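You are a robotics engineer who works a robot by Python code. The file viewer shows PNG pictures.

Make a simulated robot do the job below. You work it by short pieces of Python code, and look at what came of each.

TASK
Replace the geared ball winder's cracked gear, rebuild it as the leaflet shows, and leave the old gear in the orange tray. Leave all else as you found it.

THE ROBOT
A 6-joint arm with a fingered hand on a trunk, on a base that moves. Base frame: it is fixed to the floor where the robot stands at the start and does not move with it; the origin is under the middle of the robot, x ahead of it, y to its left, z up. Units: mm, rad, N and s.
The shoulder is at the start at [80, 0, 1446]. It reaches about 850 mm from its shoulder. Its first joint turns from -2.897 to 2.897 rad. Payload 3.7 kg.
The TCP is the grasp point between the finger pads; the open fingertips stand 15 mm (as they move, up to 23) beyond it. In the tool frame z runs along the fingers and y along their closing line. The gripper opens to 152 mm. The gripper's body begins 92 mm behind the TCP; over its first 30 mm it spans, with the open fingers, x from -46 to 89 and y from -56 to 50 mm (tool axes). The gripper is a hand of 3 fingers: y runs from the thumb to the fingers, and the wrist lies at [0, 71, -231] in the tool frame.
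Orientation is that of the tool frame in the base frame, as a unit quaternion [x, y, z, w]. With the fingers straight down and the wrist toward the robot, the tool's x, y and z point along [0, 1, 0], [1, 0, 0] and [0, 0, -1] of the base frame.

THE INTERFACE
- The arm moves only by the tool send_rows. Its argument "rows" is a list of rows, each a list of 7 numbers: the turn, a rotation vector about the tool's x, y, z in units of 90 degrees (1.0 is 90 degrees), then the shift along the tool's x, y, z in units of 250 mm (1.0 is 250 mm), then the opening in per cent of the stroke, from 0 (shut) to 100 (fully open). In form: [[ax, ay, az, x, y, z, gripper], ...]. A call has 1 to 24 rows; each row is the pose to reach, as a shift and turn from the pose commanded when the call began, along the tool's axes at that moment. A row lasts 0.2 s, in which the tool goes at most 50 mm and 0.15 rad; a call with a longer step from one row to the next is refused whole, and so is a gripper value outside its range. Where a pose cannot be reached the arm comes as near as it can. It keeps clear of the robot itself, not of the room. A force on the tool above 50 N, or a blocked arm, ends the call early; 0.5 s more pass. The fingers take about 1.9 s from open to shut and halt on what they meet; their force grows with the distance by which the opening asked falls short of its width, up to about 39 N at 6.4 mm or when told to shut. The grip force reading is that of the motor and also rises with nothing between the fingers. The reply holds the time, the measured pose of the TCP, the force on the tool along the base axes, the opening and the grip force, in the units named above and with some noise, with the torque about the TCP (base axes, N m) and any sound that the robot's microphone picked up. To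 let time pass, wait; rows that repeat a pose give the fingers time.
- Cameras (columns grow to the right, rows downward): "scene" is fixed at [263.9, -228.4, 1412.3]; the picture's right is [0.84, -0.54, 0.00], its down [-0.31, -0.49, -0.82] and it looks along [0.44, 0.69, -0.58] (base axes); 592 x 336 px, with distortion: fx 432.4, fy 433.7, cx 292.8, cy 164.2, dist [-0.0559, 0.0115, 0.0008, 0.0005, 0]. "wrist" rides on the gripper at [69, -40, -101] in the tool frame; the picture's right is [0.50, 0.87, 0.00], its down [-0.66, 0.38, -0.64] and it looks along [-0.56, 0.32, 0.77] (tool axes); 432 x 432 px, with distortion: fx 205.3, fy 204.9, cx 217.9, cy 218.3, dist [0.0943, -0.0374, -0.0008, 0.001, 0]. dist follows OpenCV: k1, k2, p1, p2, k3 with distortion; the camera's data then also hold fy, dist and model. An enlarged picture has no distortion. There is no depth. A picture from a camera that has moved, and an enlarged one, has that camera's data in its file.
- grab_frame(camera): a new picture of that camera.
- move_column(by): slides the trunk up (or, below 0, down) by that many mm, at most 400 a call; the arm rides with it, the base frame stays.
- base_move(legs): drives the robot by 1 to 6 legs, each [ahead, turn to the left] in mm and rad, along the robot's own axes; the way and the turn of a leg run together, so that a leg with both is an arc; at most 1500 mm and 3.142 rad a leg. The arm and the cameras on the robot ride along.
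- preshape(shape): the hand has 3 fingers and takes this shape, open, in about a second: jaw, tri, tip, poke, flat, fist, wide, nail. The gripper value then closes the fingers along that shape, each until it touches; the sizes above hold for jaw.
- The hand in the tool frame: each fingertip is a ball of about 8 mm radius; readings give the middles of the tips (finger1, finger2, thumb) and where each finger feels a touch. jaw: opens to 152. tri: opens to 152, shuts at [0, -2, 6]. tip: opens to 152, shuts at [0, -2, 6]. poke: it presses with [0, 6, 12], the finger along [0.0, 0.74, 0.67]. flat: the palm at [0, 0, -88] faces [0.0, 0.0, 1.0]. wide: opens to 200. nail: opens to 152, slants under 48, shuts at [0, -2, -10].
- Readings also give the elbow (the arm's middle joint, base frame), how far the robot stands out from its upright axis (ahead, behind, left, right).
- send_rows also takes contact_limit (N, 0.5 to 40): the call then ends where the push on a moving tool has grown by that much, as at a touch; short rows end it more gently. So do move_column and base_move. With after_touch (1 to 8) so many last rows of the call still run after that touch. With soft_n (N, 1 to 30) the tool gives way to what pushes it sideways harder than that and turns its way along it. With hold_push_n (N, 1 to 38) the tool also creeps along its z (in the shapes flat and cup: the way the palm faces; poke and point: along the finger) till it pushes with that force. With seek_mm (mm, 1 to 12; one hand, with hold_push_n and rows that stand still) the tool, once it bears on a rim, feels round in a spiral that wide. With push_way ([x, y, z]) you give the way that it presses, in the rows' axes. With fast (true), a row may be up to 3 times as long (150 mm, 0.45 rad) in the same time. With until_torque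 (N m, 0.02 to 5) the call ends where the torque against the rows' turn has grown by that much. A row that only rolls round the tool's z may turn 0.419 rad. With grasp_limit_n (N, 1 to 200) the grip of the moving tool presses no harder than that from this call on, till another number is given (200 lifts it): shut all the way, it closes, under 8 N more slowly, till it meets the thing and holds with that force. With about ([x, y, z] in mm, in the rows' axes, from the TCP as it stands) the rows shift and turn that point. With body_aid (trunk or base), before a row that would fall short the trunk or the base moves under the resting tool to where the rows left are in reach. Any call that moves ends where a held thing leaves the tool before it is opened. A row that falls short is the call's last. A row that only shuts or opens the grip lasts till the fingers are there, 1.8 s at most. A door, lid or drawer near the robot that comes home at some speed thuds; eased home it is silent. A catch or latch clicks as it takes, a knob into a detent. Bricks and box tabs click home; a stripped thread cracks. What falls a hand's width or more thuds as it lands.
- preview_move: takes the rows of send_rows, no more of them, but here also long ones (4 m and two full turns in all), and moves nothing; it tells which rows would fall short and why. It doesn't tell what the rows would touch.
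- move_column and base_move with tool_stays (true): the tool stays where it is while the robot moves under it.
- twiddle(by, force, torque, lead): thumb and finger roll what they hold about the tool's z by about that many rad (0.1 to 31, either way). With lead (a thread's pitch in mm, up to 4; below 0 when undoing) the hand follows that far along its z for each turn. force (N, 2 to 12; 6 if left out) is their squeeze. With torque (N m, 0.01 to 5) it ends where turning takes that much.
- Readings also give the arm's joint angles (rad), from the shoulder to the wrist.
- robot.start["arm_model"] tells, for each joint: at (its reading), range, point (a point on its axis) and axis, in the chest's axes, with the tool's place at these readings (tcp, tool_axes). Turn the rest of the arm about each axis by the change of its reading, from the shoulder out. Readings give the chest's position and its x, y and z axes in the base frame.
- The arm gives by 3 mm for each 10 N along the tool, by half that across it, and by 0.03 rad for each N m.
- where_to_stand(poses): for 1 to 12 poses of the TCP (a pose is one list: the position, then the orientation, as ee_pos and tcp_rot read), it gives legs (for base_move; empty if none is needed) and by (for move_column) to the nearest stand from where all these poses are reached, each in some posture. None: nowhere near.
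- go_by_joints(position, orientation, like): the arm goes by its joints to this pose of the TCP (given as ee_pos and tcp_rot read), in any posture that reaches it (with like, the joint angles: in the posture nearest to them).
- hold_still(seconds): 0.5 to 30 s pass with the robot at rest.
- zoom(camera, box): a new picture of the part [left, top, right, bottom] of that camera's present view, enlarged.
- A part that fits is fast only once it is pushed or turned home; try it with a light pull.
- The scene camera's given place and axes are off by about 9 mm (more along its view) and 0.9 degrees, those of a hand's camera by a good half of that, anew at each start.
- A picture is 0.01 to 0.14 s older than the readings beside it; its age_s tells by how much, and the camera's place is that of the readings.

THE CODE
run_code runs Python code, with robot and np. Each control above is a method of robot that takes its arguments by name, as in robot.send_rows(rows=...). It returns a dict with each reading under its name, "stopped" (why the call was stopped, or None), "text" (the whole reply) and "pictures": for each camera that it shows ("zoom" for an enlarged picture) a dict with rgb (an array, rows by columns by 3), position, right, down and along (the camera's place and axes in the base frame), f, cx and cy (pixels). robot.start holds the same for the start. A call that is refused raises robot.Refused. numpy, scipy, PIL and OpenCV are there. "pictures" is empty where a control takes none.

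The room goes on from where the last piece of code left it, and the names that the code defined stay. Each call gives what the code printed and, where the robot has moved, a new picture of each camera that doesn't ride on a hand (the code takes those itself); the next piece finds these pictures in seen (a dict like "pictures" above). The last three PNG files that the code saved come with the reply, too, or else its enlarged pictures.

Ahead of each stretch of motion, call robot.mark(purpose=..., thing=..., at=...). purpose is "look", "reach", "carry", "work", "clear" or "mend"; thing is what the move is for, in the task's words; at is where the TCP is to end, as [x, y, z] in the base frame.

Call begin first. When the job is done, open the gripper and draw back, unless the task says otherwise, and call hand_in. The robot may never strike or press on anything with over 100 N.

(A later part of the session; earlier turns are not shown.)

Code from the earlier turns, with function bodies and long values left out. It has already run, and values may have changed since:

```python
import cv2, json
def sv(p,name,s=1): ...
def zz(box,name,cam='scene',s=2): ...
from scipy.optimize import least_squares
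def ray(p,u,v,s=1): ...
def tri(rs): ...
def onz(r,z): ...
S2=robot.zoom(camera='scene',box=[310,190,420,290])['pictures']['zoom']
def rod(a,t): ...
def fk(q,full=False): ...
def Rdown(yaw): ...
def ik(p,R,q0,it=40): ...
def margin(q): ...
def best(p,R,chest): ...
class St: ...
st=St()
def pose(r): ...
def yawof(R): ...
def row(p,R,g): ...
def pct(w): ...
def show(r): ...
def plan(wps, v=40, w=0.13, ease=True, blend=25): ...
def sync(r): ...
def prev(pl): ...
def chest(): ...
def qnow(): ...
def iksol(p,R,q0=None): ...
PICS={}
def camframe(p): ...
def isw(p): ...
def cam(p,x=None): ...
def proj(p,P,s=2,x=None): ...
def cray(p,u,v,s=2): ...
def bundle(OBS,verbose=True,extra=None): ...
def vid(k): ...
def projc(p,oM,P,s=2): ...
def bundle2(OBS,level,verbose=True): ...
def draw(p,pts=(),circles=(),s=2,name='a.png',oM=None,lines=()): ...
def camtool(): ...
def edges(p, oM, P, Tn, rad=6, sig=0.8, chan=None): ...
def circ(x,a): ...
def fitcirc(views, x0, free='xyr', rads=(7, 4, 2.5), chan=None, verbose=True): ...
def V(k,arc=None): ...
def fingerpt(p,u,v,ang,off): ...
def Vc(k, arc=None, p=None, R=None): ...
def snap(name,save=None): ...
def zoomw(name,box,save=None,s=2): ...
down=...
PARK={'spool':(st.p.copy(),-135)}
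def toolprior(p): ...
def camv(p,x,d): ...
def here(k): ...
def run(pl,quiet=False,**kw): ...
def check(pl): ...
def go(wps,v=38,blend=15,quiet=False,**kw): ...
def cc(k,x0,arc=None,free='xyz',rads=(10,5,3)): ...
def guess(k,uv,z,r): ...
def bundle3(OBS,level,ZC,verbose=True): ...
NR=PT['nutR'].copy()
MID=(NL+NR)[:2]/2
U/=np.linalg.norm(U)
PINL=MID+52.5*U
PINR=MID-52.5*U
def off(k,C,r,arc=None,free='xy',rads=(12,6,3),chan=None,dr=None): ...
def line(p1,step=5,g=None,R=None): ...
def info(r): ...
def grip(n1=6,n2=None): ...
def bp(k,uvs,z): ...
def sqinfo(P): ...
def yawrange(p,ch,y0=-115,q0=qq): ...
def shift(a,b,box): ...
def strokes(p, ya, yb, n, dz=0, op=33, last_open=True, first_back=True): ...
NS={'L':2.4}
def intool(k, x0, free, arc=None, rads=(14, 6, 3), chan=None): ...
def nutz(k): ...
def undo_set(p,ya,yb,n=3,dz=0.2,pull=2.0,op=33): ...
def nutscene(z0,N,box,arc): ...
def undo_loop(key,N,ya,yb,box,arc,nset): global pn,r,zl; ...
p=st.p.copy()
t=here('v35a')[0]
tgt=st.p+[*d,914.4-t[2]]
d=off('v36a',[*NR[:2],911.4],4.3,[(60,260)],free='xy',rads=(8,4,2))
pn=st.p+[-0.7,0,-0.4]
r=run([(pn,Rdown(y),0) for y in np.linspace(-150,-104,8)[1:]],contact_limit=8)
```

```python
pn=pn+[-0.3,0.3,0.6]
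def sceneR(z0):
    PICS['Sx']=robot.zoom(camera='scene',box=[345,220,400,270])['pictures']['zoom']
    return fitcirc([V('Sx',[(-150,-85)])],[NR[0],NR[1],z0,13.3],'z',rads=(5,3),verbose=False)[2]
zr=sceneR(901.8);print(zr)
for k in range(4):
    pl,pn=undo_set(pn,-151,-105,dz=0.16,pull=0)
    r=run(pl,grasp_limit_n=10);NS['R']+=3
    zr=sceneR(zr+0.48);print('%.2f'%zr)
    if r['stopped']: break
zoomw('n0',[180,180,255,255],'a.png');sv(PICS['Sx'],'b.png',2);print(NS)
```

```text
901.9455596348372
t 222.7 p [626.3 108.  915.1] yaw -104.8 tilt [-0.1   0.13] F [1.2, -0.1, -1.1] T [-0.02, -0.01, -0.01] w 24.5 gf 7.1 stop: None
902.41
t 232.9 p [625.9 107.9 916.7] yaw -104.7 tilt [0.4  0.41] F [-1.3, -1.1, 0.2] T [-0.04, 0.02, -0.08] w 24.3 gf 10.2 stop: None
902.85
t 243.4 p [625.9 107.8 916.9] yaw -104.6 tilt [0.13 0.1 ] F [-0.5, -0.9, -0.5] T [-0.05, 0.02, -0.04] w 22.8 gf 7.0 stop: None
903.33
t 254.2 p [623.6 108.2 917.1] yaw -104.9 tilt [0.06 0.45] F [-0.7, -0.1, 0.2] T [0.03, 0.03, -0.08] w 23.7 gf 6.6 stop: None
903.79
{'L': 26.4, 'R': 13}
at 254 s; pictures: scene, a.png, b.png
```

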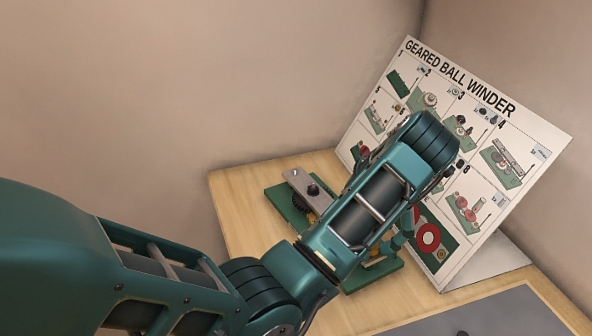

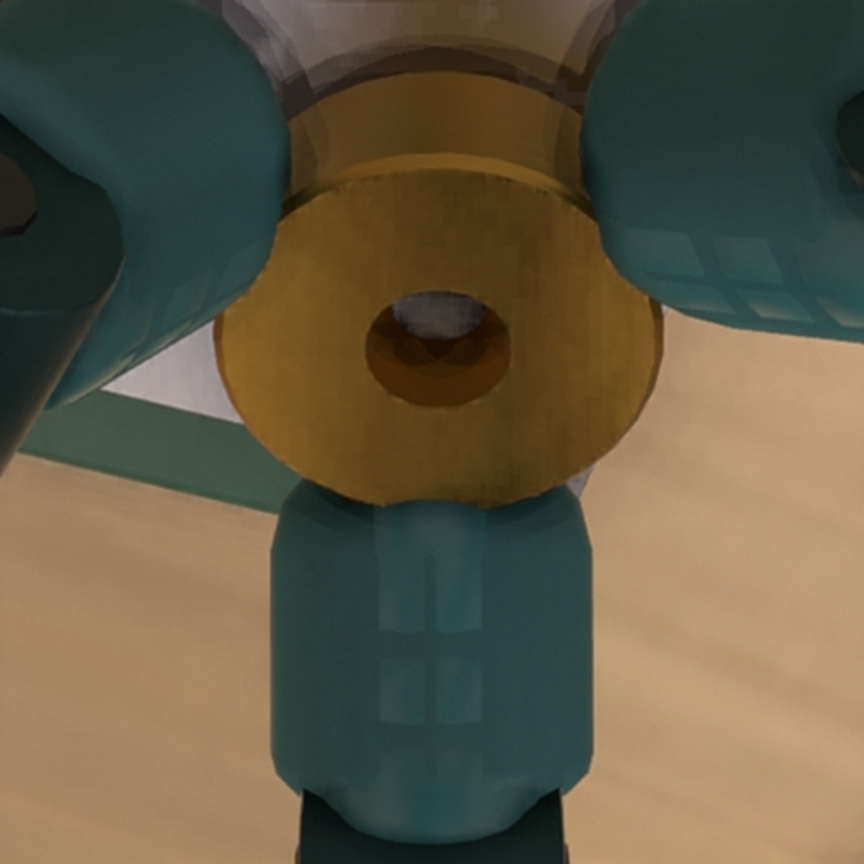

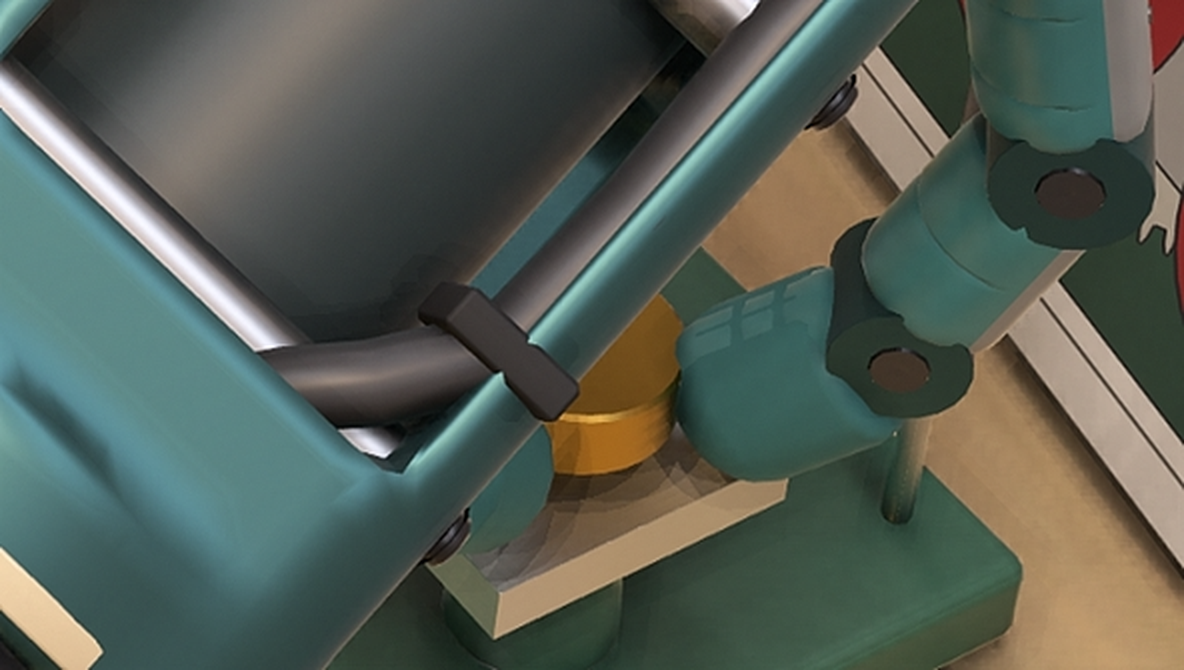

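```python
for k in range(9):
    pull=2.0 if zr+0.47-901.8>4.25 else 0
    pl,pn=undo_set(pn,-151,-105,dz=0.16,pull=pull)
    r=run(pl,grasp_limit_n=10);NS['R']+=3
    z2=sceneR(zr+0.48+0.4*pull);print('%.2f'%z2,pull);dzz=z2-zr;zr=z2
    if r['stopped'] or not 0.25<dzz<0.9: break
zoomw('n0',[180,180,255,255],'a.png');sv(PICS['Sx'],'b.png',2);print(NS)
```

```text
t 264.7 p [625.8 109.5 916.6] yaw -104.7 tilt [0.13 0.1 ] F [0.4, -0.4, 0.0] T [0.02, 0.0, -0.02] w 23.1 gf 9.7 stop: None
904.27 0
t 274.7 p [625.9 108.5 917.6] yaw -105.1 tilt [0.03 0.23] F [0.1, -0.7, 0.1] T [0.0, -0.02, -0.04] w 23.7 gf 7.1 stop: None
904.71 0
t 285.2 p [625.8 108.8 918. ] yaw -104.8 tilt [0.16 0.33] F [-0.9, -1.8, 0.5] T [-0.01, 0.0, -0.02] w 23.4 gf 10.7 stop: None
905.16 0
t 295.6 p [624.8 108.2 919.6] yaw -104.8 tilt [0.16 0.33] F [0.1, -1.4, -0.3] T [-0.02, -0.01, -0.02] w 23.8 gf 9.9 stop: None
905.64 0
t 305.9 p [624.9 107.9 919.5] yaw -104.9 tilt [0.39 0.3 ] F [0.1, -0.4, -3.1] T [-0.04, 0.0, -0.03] w 21.3 gf 7.5 stop: None
906.10 2.0
t 316.6 p [625.1 108.9 920.9] yaw -104.9 tilt [-0.1   0.13] F [1.2, -0.3, -3.6] T [-0.01, 0.01, -0.02] w 22.1 gf 10.3 stop: None
906.52 2.0
t 326.9 p [626.4 109.3 922.4] yaw -104.8 tilt [0.17 0.44] F [0.0, 0.4, -0.9] T [0.0, 0.02, 0.0] w 23.7 gf 7.4 stop: None
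909.51 2.0
{'L': 26.4, 'R': 34}
at 327 s; pictures: scene, a.png, b.png
```

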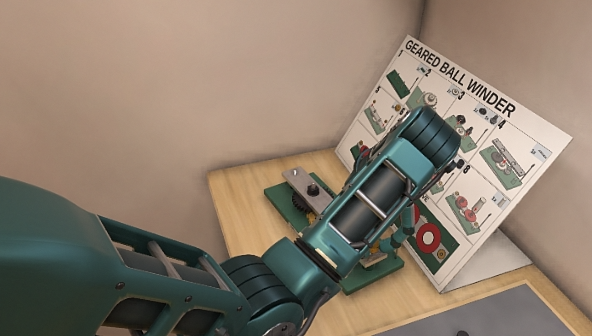

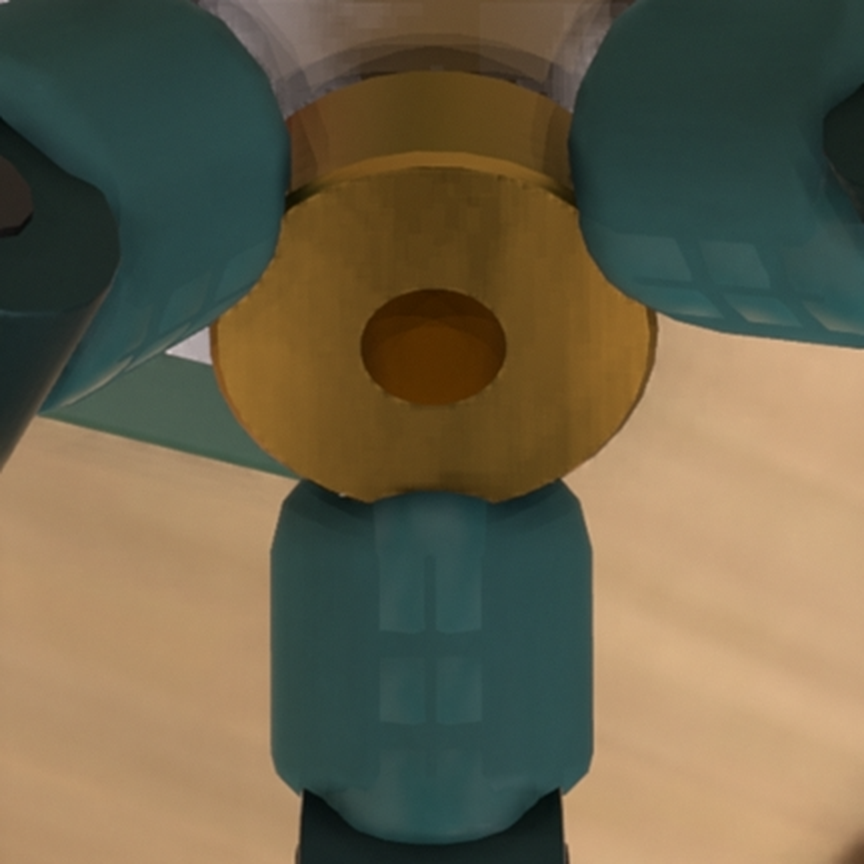

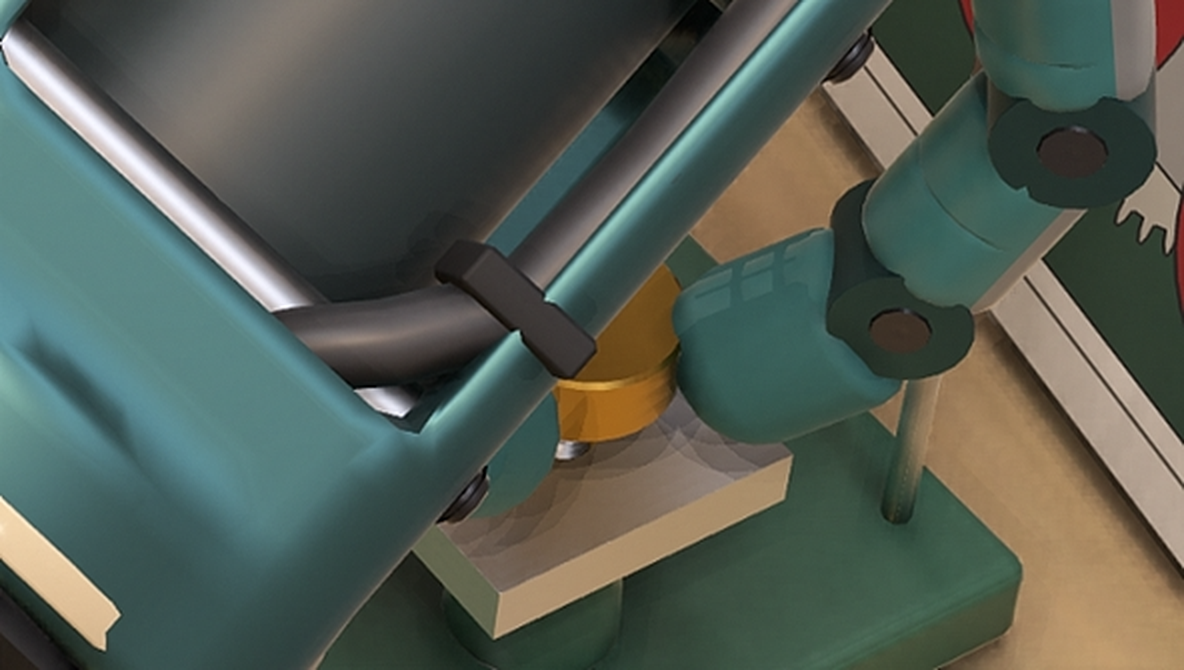

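```python
robot.mark(purpose='carry',thing='right thumb nut',at=[492,-24,873])
p=st.p.copy()
r=run([(p+[0,0,dz],Rdown(y),0) for dz,y in ((2,-105),(5,-106),(9,-109),(14,-114))],contact_limit=5);info(r)
if not r['stopped'] and r['gripper_force']>6:
    p=st.p.copy()
    r=go([((p[0]-10,p[1]+1,941),-122,0),((565,105,935),-132,0),((492,-24,895),-138,0),((492,-24,882),-138,0)],v=30,blend=10)
    r=down(st.p[2]-18,step=3,limit=2.5);info(r)
    PARK['nutR']=(st.p.copy(),-138,pose(r)[0])
    zoomw('m13a',[150,140,290,280],'a.png');snap('m13','c.png');PICS['S15']=zz([275,160,395,275],'b.png');print(r['elbow'])
```

```text
t 328.2 p [626.7 108.6 935.8] yaw -113.9 tilt [-0.31  0.18] F [0.3, 0.8, 0.1] T [0.0, 0.01, -0.02] w 23.5 gf 6.8 stop: None
tips [[15.8, 9.6, 5.7], [-17.3, 10.8, 6.2], [-0.6, -18.9, 4.3]] touch [[11.0, 7.6, 5.5], [-12.4, 7.0, 6.3], [0.0, -13.0, 5.1]] meanF None 
t 330.7 p [493.3 -23.2 880.7] yaw -137.8 tilt [0.03 0.36] F [0.5, -0.7, -1.4] T [0.02, -0.03, 0.01] w 23.7 gf 6.6 stop: None
t 332.0 p [491.7 -24.  872.7] yaw -137.8 tilt [0.14 0.31] F [0.3, -0.3, -0.1] T [0.06, 0.03, -0.03] w 23.3 gf 8.4 stop: stopped in row 4: the force on the tool changed by as much as was asked; the commanded pose now lies on the row's line, as far along as the tool got
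tips [[15.8, 9.6, 5.7], [-17.3, 10.8, 6.2], [-0.6, -18.9, 4.3]] touch [[11.4, 7.2, 5.7], [-12.9, 5.7, 6.0], [-1.0, -12.8, 4.8]] meanF None 
[214.5, -18.1, 974.0]
at 332 s; pictures: scene, a.png, c.png, b.png
```

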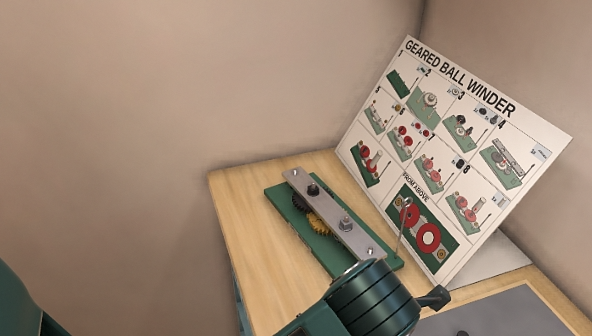

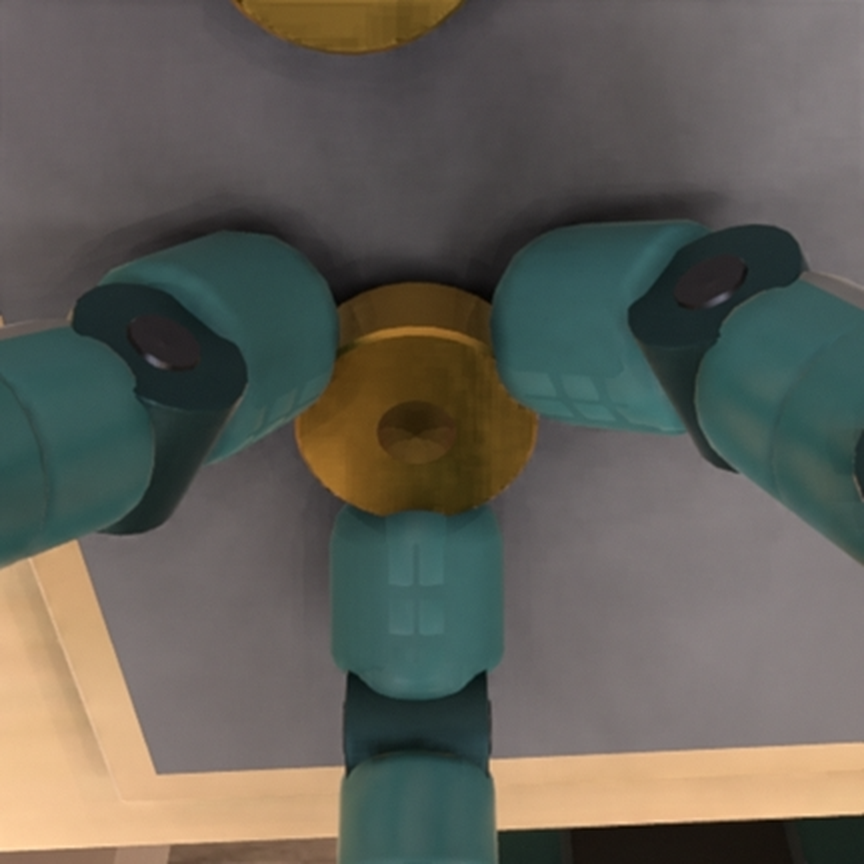

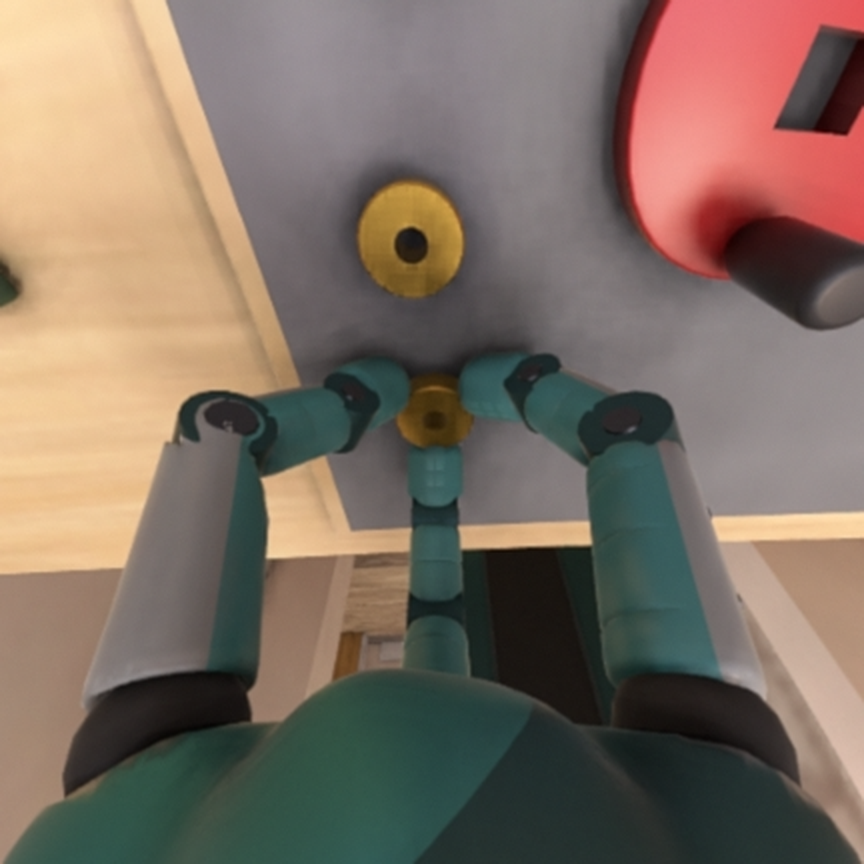

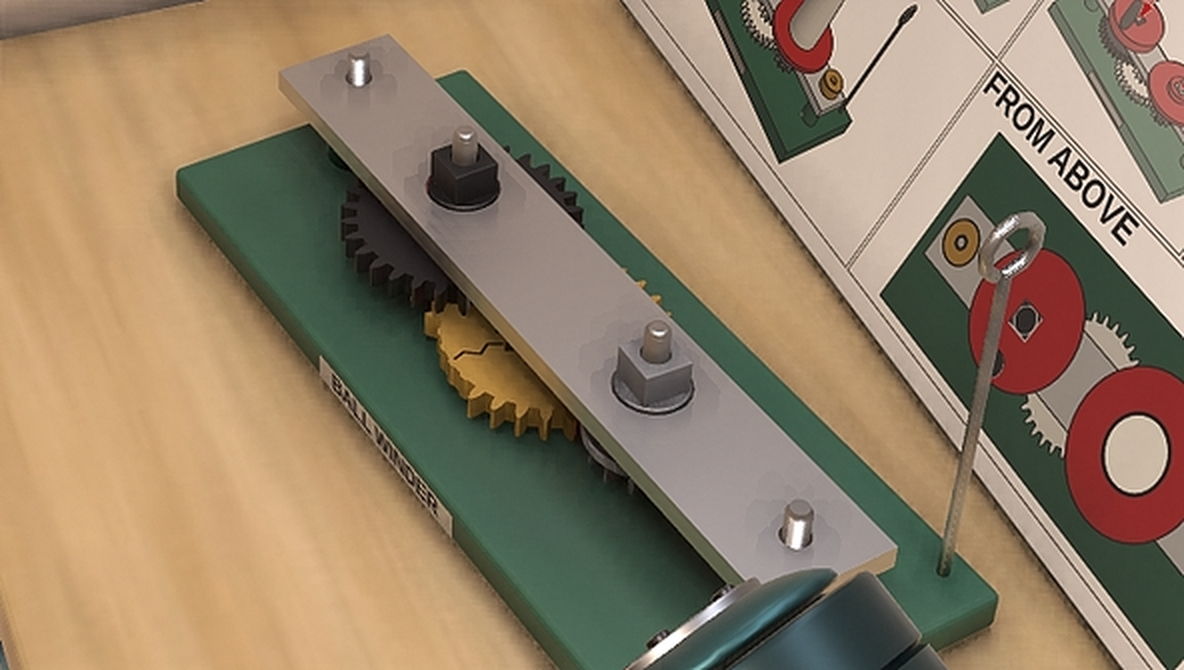

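```python
def zfromr(k,uv,C,r,z0):
    f=lambda z:np.linalg.norm(bp(k,[uv],z[0])[0,:2]-C)-r
    s=least_squares(f,[z0]);return s.x[0]
print('black top',[round(zfromr('S8',uv,PINL,40,886),1) for uv in[(407,562),(446,587),(492,602),(547,614),(735,323),(779,346)]])
print('black bot',[round(zfromr('S8',uv,PINL,40,878),1) for uv in[(405,597),(445,625),(492,643),(545,655)]])
print('old top',[round(zfromr('S6',uv,MID,40,876),1) for uv in[(345,365),(393,380),(446,386)]],'bot',[round(zfromr('S6',uv,MID,40,870),1) for uv in[(345,399),(393,414),(446,421)]])
h=fitcirc([V('S6',[(150,320)])],[*PINR,897,12],'xyr',rads=(3,2));draw(PICS['S6'],circles=[(h[:3],h[3]),([*PINR,898,],11),([*PINR,922],3),([*PINR,910],4)],name='b.png')
PICS['S16']=zz([278,160,328,205],'a.png');PICS['S17']=zz([335,210,390,262],'c.png')
```

```text
black top [np.float64(886.2), np.float64(885.8), np.float64(886.5), np.float64(886.6), np.float64(884.9), np.float64(885.1)]
black bot [np.float64(878.9), np.float64(878.2), np.float64(878.3), np.float64(878.4)]
old top [np.float64(876.0), np.float64(875.9), np.float64(876.4)] bot [np.float64(868.6), np.float64(868.6), np.float64(868.7)]
circle [628.42 176.03 897.    12.18] n 43 med 0.08
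at 332 s; pictures: b.png, a.png, c.png
```

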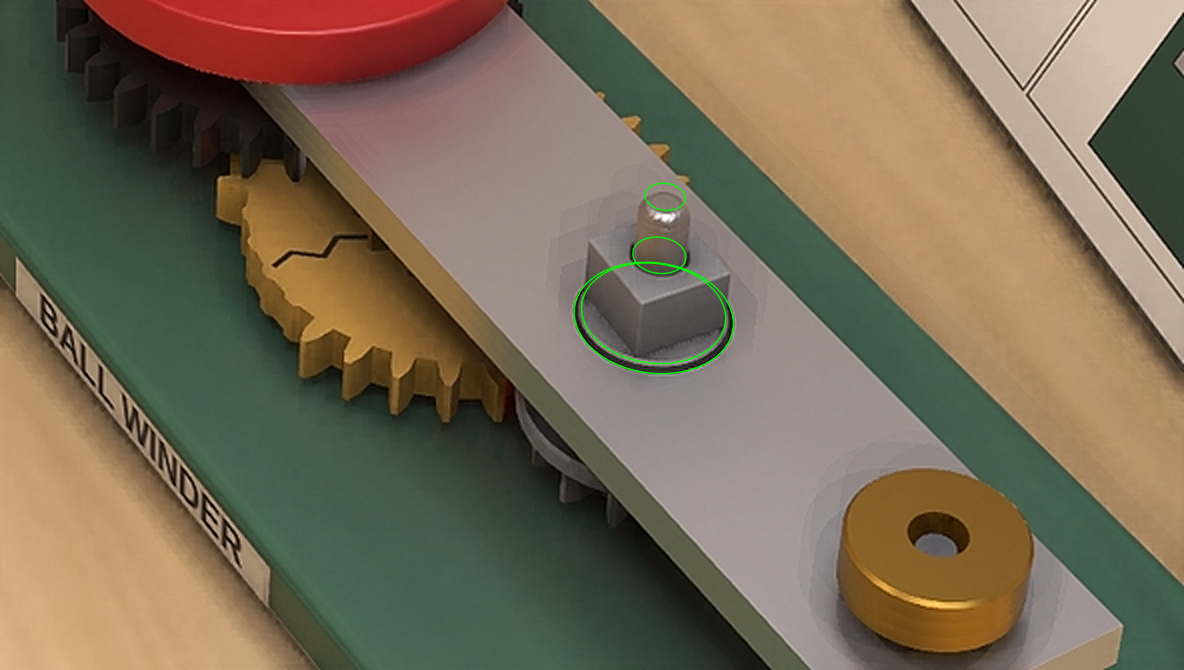

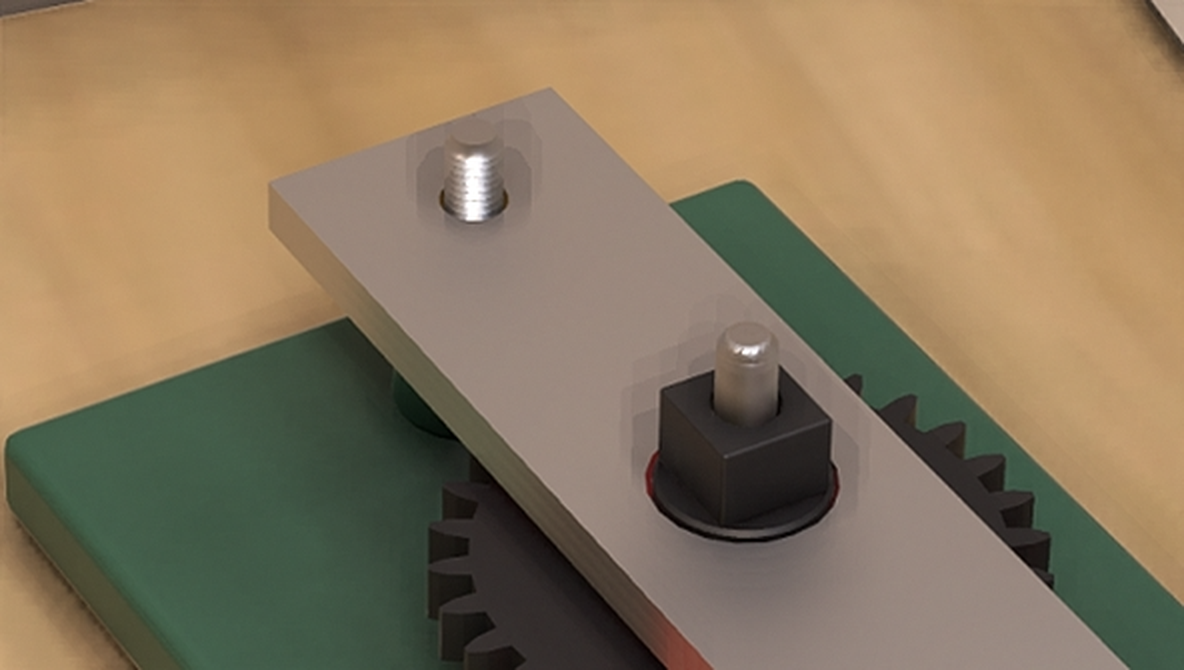

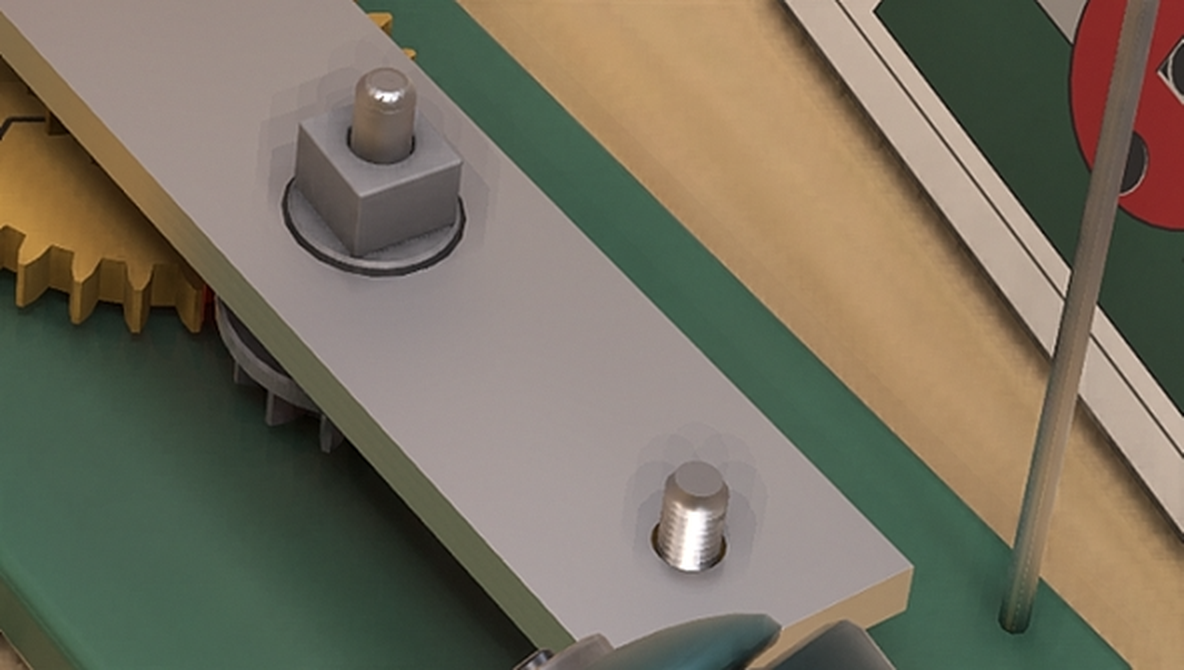

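```python
Vb=np.array([U[1],-U[0]]);YB=np.degrees(np.arctan2(U[1],U[0]))-210;print(YB)
robot.mark(purpose='clear',thing='right thumb nut',at=[492,-24,900])
r=run([(st.p,st.R,pct(36))],quiet=True)
zoomw('m14a',[150,140,290,280])
BG=MID+10.8*Vb
robot.mark(purpose='reach',thing='bridge',at=[*BG,907])
p=st.p.copy()
r=go([((p[0]+2,p[1],898),-138,None),((560,110,930),-128,pct(60)),((580,205,950),YB,pct(78)),((*BG,952),YB,pct(78)),((*BG,932),YB,pct(78))],v=34,blend=12)
zoomw('v38a',[100,90,340,330],'a.png');snap('v38','b.png');zoomw('v38b',[0,100,160,260]);zoomw('v38c',[280,60,432,230])
```

```text
-122.76811256956053
t 336.1 p [641.7 229.3 935. ] yaw -122.6 tilt [ 0. -0.] F [0.3, 0.2, 1.0] T [0.0, -0.03, -0.01] w 77.2 gf 0.1 stop: None
at 336 s; pictures: scene, a.png, b.png
```

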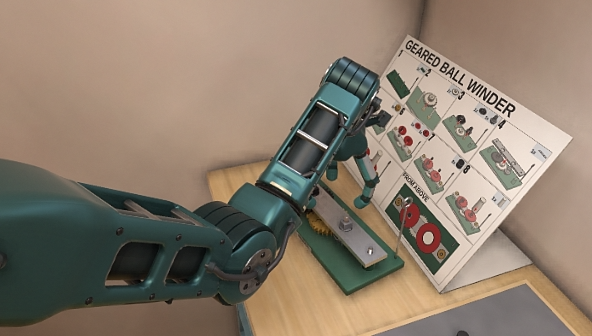

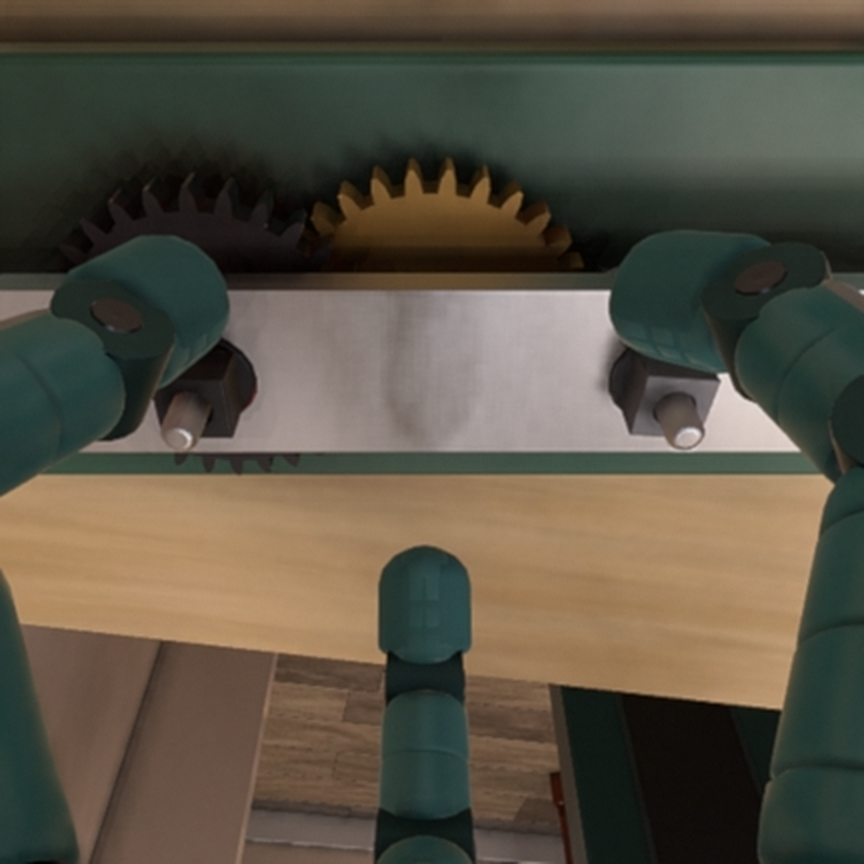

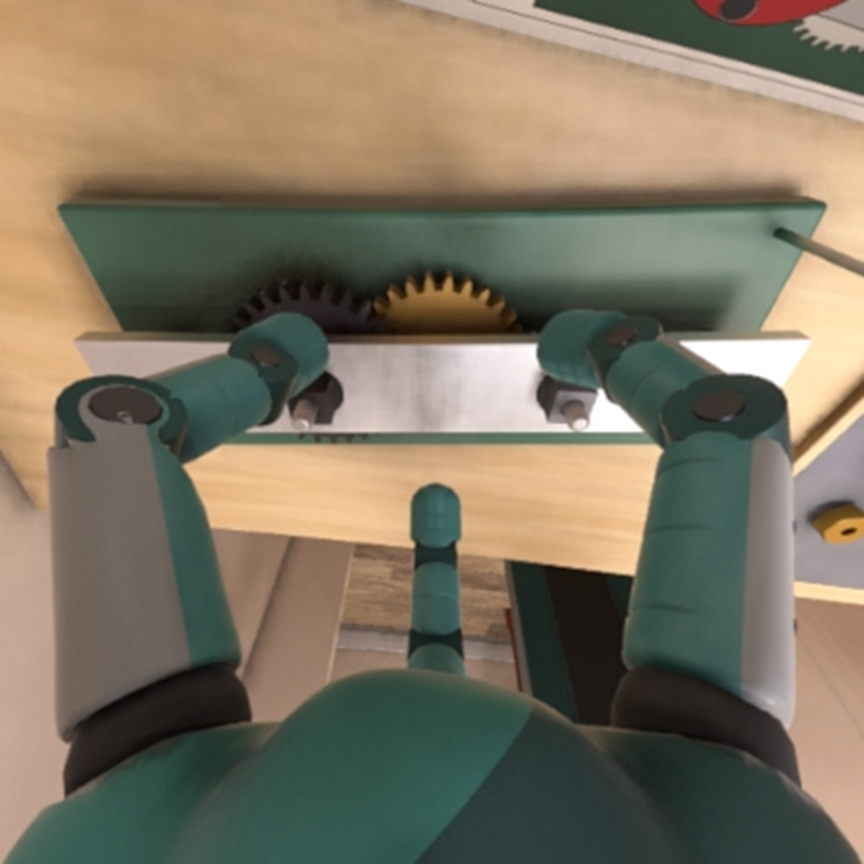

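```python
P=bp('v38a',[(180,438),(688,437)],920.3);print(P,np.linalg.norm(P[0]-P[1]));t=here('v38a')[0];print(t)
print((bp('v38a',[(430,289),(430,452)],897)[:,:2]-P.mean(0)[:2])@Vb)
tgt=st.p+[*(P.mean(0)[:2]+10.8*Vb-t[:2]),906.2-t[2]]
r=run(line(tgt,5),contact_limit=3);info(r)
r=grip(7)
zoomw('v39a',[100,110,340,350],'a.png');zz([290,180,380,260],'b.png');
```

```text
[[634.14 280.25 920.3 ]
 [629.16 175.94 920.3 ]] 104.43560615609107
[642.2  229.44 934.25]
[ 21.53 -22.83]
t 337.6 p [642.5 227.2 906. ] yaw -122.6 tilt [0.06 0.22] F [0.7, -0.6, 0.2] T [-0.01, 0.02, 0.0] w 77.2 gf 0.1 stop: None
tips [[39.8, 23.5, 7.1], [-40.9, 22.8, 6.5], [0.3, -47.4, 5.7]] touch None meanF None 
t 339.1 p [642.9 226.6 907.9] yaw -122.6 tilt [0.28 0.16] F [3.3, 0.5, 1.9] T [0.0, -0.08, -0.07] w 46.4 gf 0.1 stop: None
tips [[26.5, 15.1, 6.8], [-37.0, 21.0, 6.9], [-0.4, -29.7, 6.1]] touch [[20.0, 17.5, 9.3], [-31.1, 17.9, 8.9], [-5.3, -26.5, 9.1]] meanF [0.72, -0.08, 0.32]
at 339 s; pictures: scene, a.png, b.png
```

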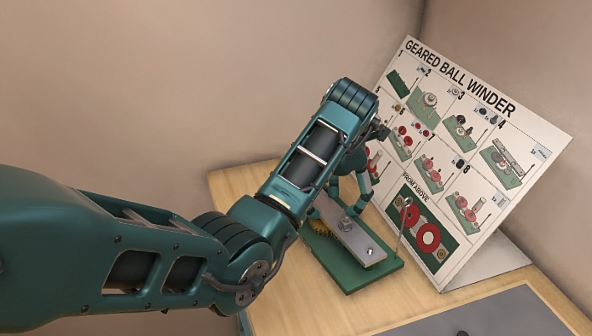

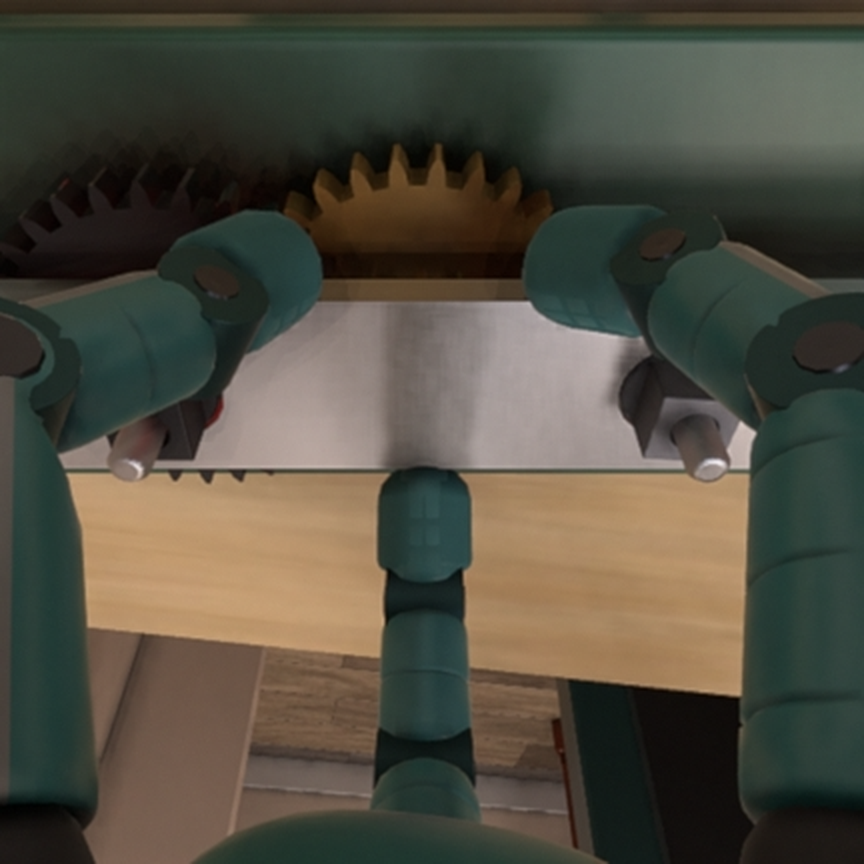

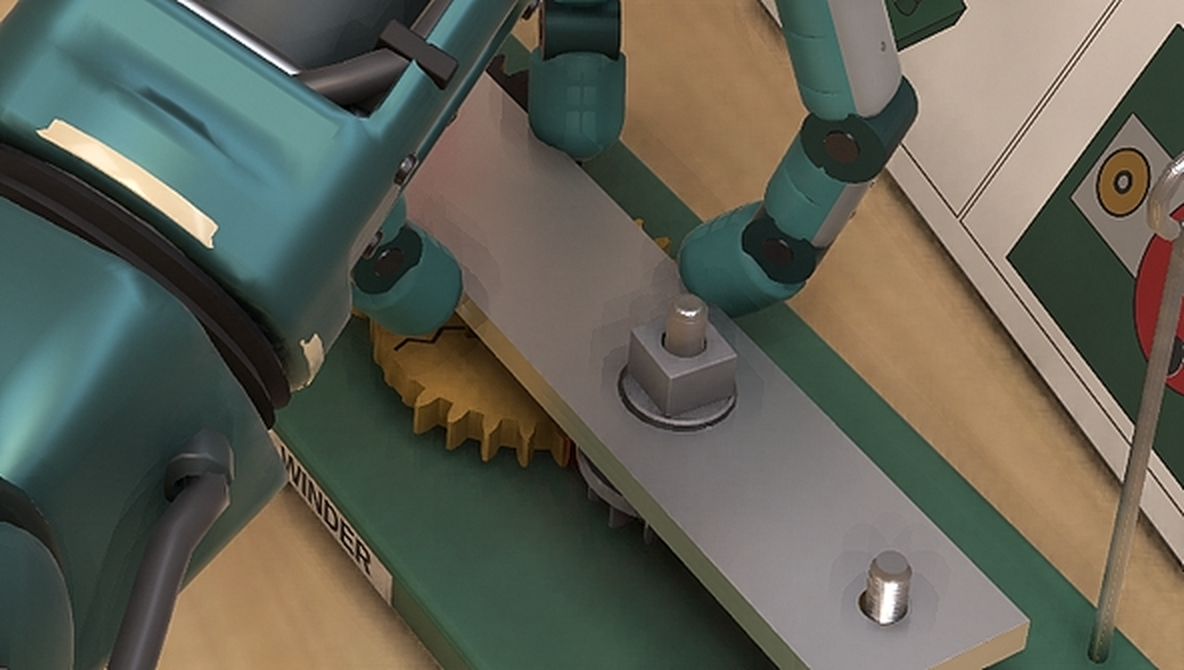

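```python
r=run([(st.p,st.R,0)]*4,grasp_limit_n=8);info(r)
zoomw('v40a',[100,110,340,350],'a.png');zz([290,180,380,260],'b.png');
```

```text
t 340.4 p [649.  227.1 912.4] yaw -122.9 tilt [0.96 0.43] F [10.4, 2.5, 7.3] T [0.1, -0.14, -0.06] w 21.7 gf 0.0 stop: None
tips [[15.7, 9.4, 8.0], [-37.3, 22.2, 6.9], [0.1, -14.8, 9.1]] touch [[11.3, 12.6, 14.5], [-34.1, 19.9, 12.3], [-2.8, -13.9, 14.4]] meanF [7.16, 0.67, 4.26]
at 340 s; pictures: scene, a.png, b.png
```

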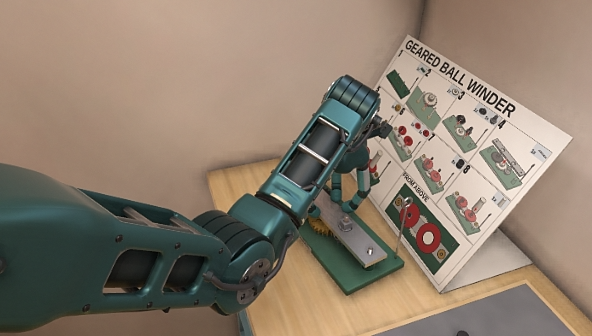

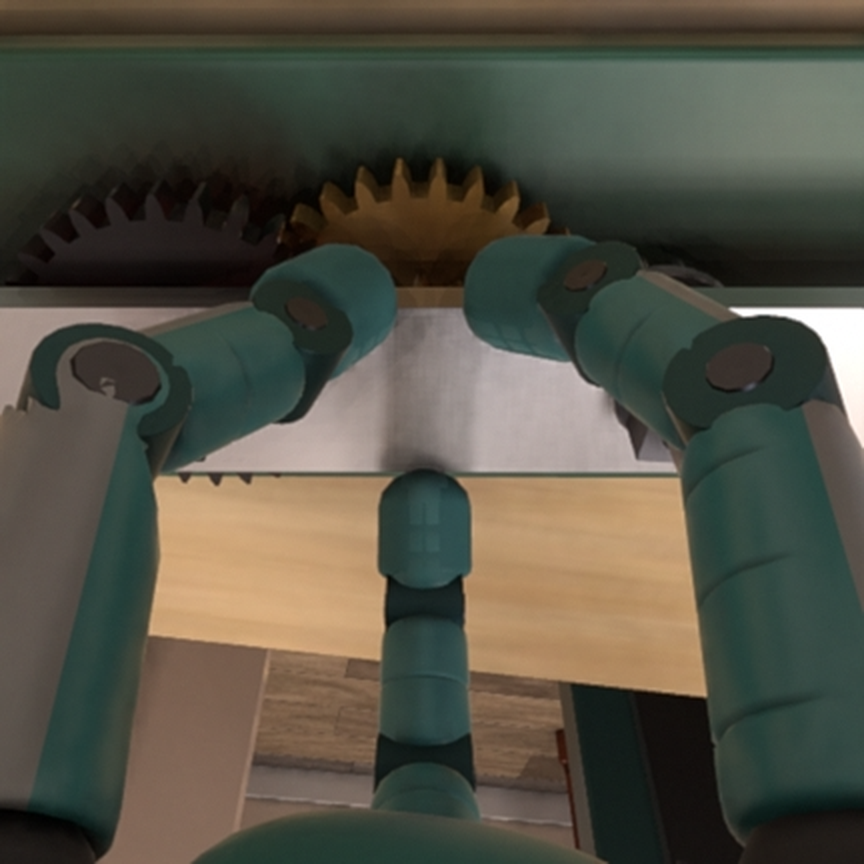

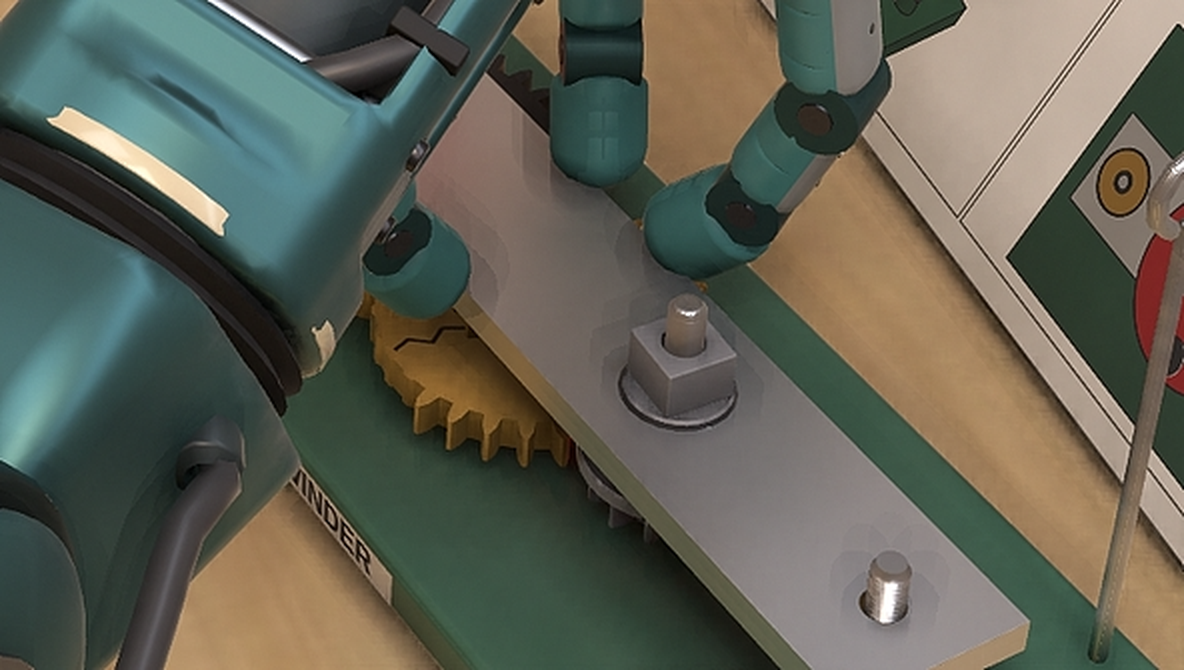

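```python
robot.mark(purpose='mend',thing='bridge',at=[*(MID+9.6*Vb),906])
r=run([(st.p,st.R,pct(70))]*2,grasp_limit_n=14);info(r)
zoomw('v41a',[100,110,340,350],'a.png')
t=here('v41a')[0];print(t,st.p)
zz([290,180,380,260],'b.png');
```

```text
t 342.9 p [650.3 227.2 914.6] yaw -123.1 tilt [1.53 0.74] F [-1.2, 1.0, -0.7] T [-0.02, -0.02, 0.01] w 69.6 gf 0.0 stop: None
tips [[37.0, 21.7, 6.6], [-36.9, 20.8, 6.4], [-0.2, -43.7, 5.6]] touch None meanF [0.14, 0.17, 0.13] 
[649.8  226.96 915.1 ] [641.87 226.11 903.95]
at 343 s; pictures: scene, a.png, b.png
```

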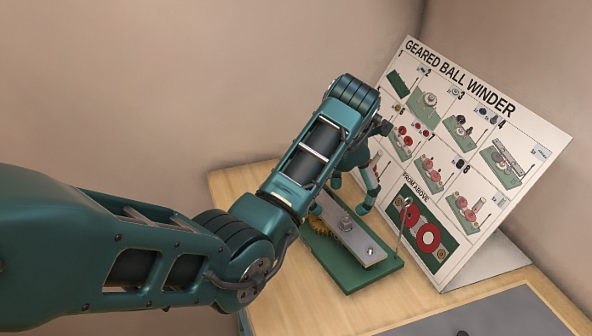

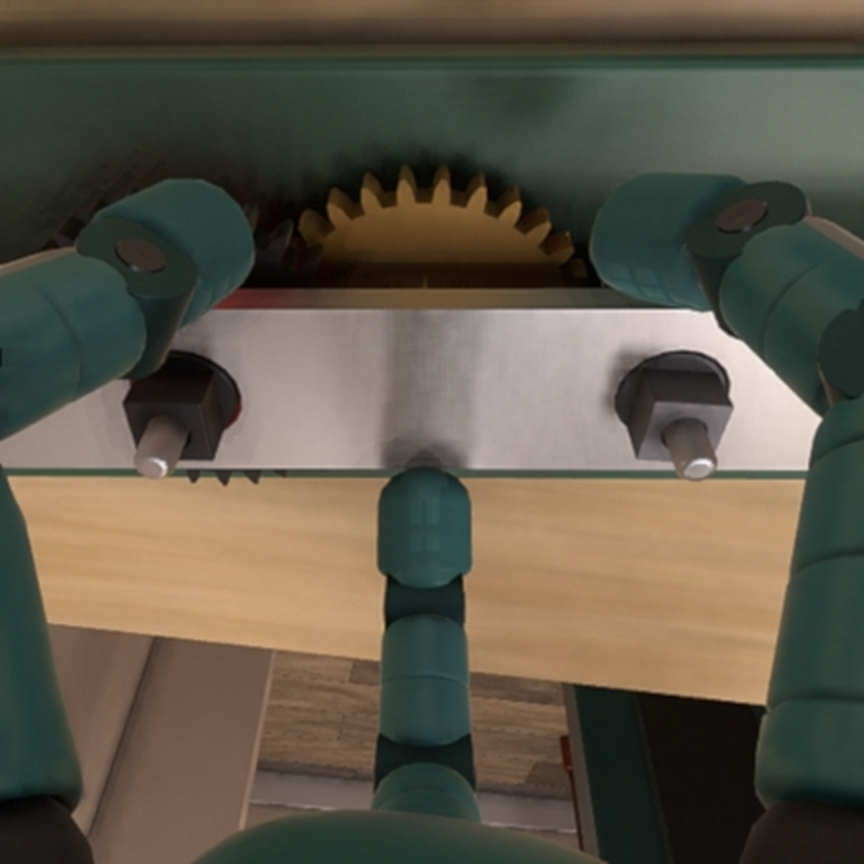

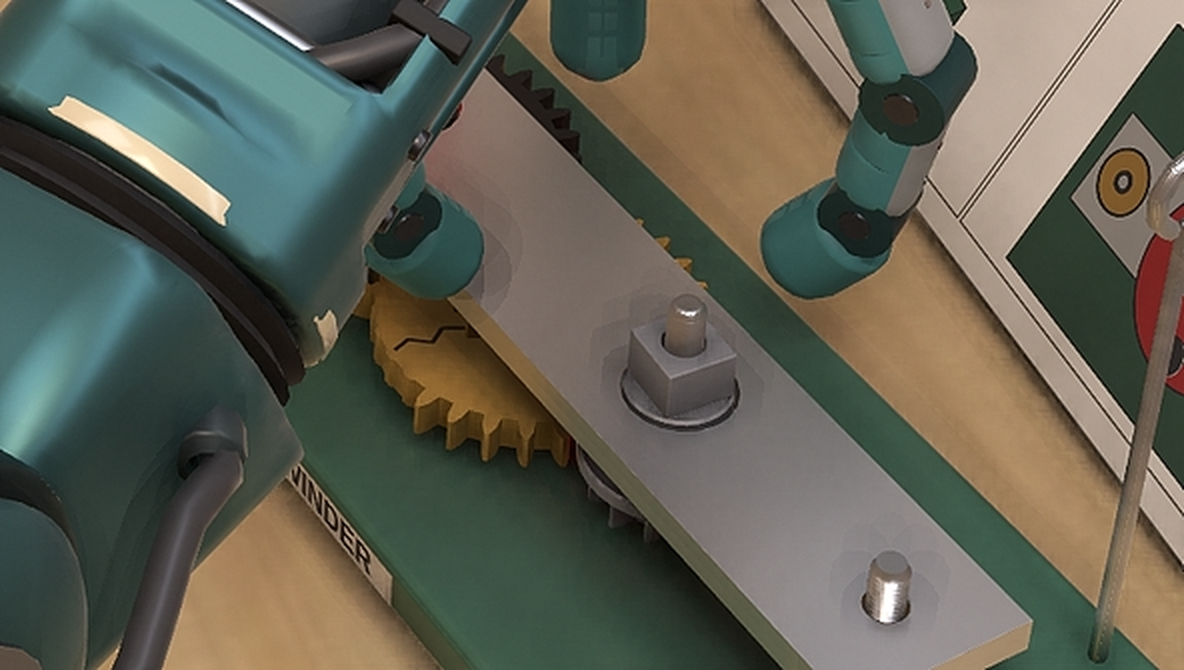

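```python
print(st.last['text'])
print(robot.preview_move(rows=[[0,0,0,0,0,0,pct(70)]])['text'])
tp=np.array(st.last['fingertips']);p,R=pose(st.last);print(tp@R.T+p)
```

```text
time: 342.9
ee_pos: [650.3, 227.2, 914.6]
tcp_rot: [0.959, -0.285, 0.011, -0.01]
wrist_force: [-1.2, 1.0, -0.7]
mean force: [0.14, 0.17, 0.13]
ft_torque: [-0.02, -0.02, 0.01]
grip_width: 69.6
gripper_force: 0.0
shape: tip
fingertips: [[37.0, 21.7, 6.6], [-36.9, 20.8, 6.4], [-0.2, -43.7, 5.6]]
joint angles: [-0.347, 0.649, 0.0, 1.374, 0.405, -1.417, 2.553]
elbow: [369.2, 80.9, 1059.3]
joints allow a turn about the tool's z of: [0.349, -1.396]
trunk travel left (down, up): [-672.0, 168.0]
robot x, y, heading: [67.6, 0.5, 0.001]
stands out: [688.0, 268.0, 304.0, 304.0]
chest position: [69.3, 0.1, 1311.8]
chest axes: [[1.0, 0.0, 0.0], [0.0, 1.0, -0.0001], [0.0, 0.0001, 1.0]]
every row is in reach
fingertips at the last pose, as now bent (base frame): [[662.0, 188.0, 900.0], [600.0, 229.0, 900.0], [666.0, 262.0, 901.0]]
[[669.62 188.9  908.02]
 [608.22 230.02 907.11]
 [674.13 263.98 910.11]]
at 343 s; pictures: scene
```

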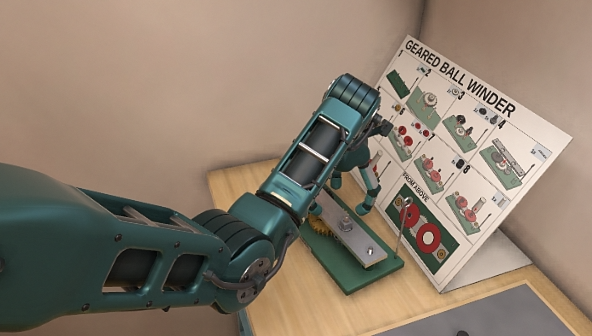

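```python
import re
def cmdpos():
    t=robot.preview_move(rows=[[0,0,0,0,0,0,float(st.g)]])['text']
    T=np.array(json.loads(t[t.index('[['):t.rindex(']]')+2]));return T.mean(0)-st.R@np.array(st.last['fingertips']).mean(0)
st.p=cmdpos();print(st.p)
r=run(line([*(MID+9.6*Vb),906],1.5),contact_limit=3);info(r)
zoomw('v42a',[100,110,340,350],'a.png');print(here('v42a')[0],cmdpos())
```

```text
[642.48 225.98 906.53]
t 343.7 p [641.  227.2 905. ] yaw -122.5 tilt [0.1  0.33] F [-0.3, 0.4, 0.1] T [-0.03, 0.01, -0.02] w 69.9 gf 0.0 stop: None
tips [[37.0, 21.7, 6.6], [-37.0, 21.6, 5.6], [-0.2, -43.7, 5.6]] touch None meanF None 
[640.96 228.65 905.47] [640.65 227.85 905.93]
at 344 s; pictures: scene, a.png
```

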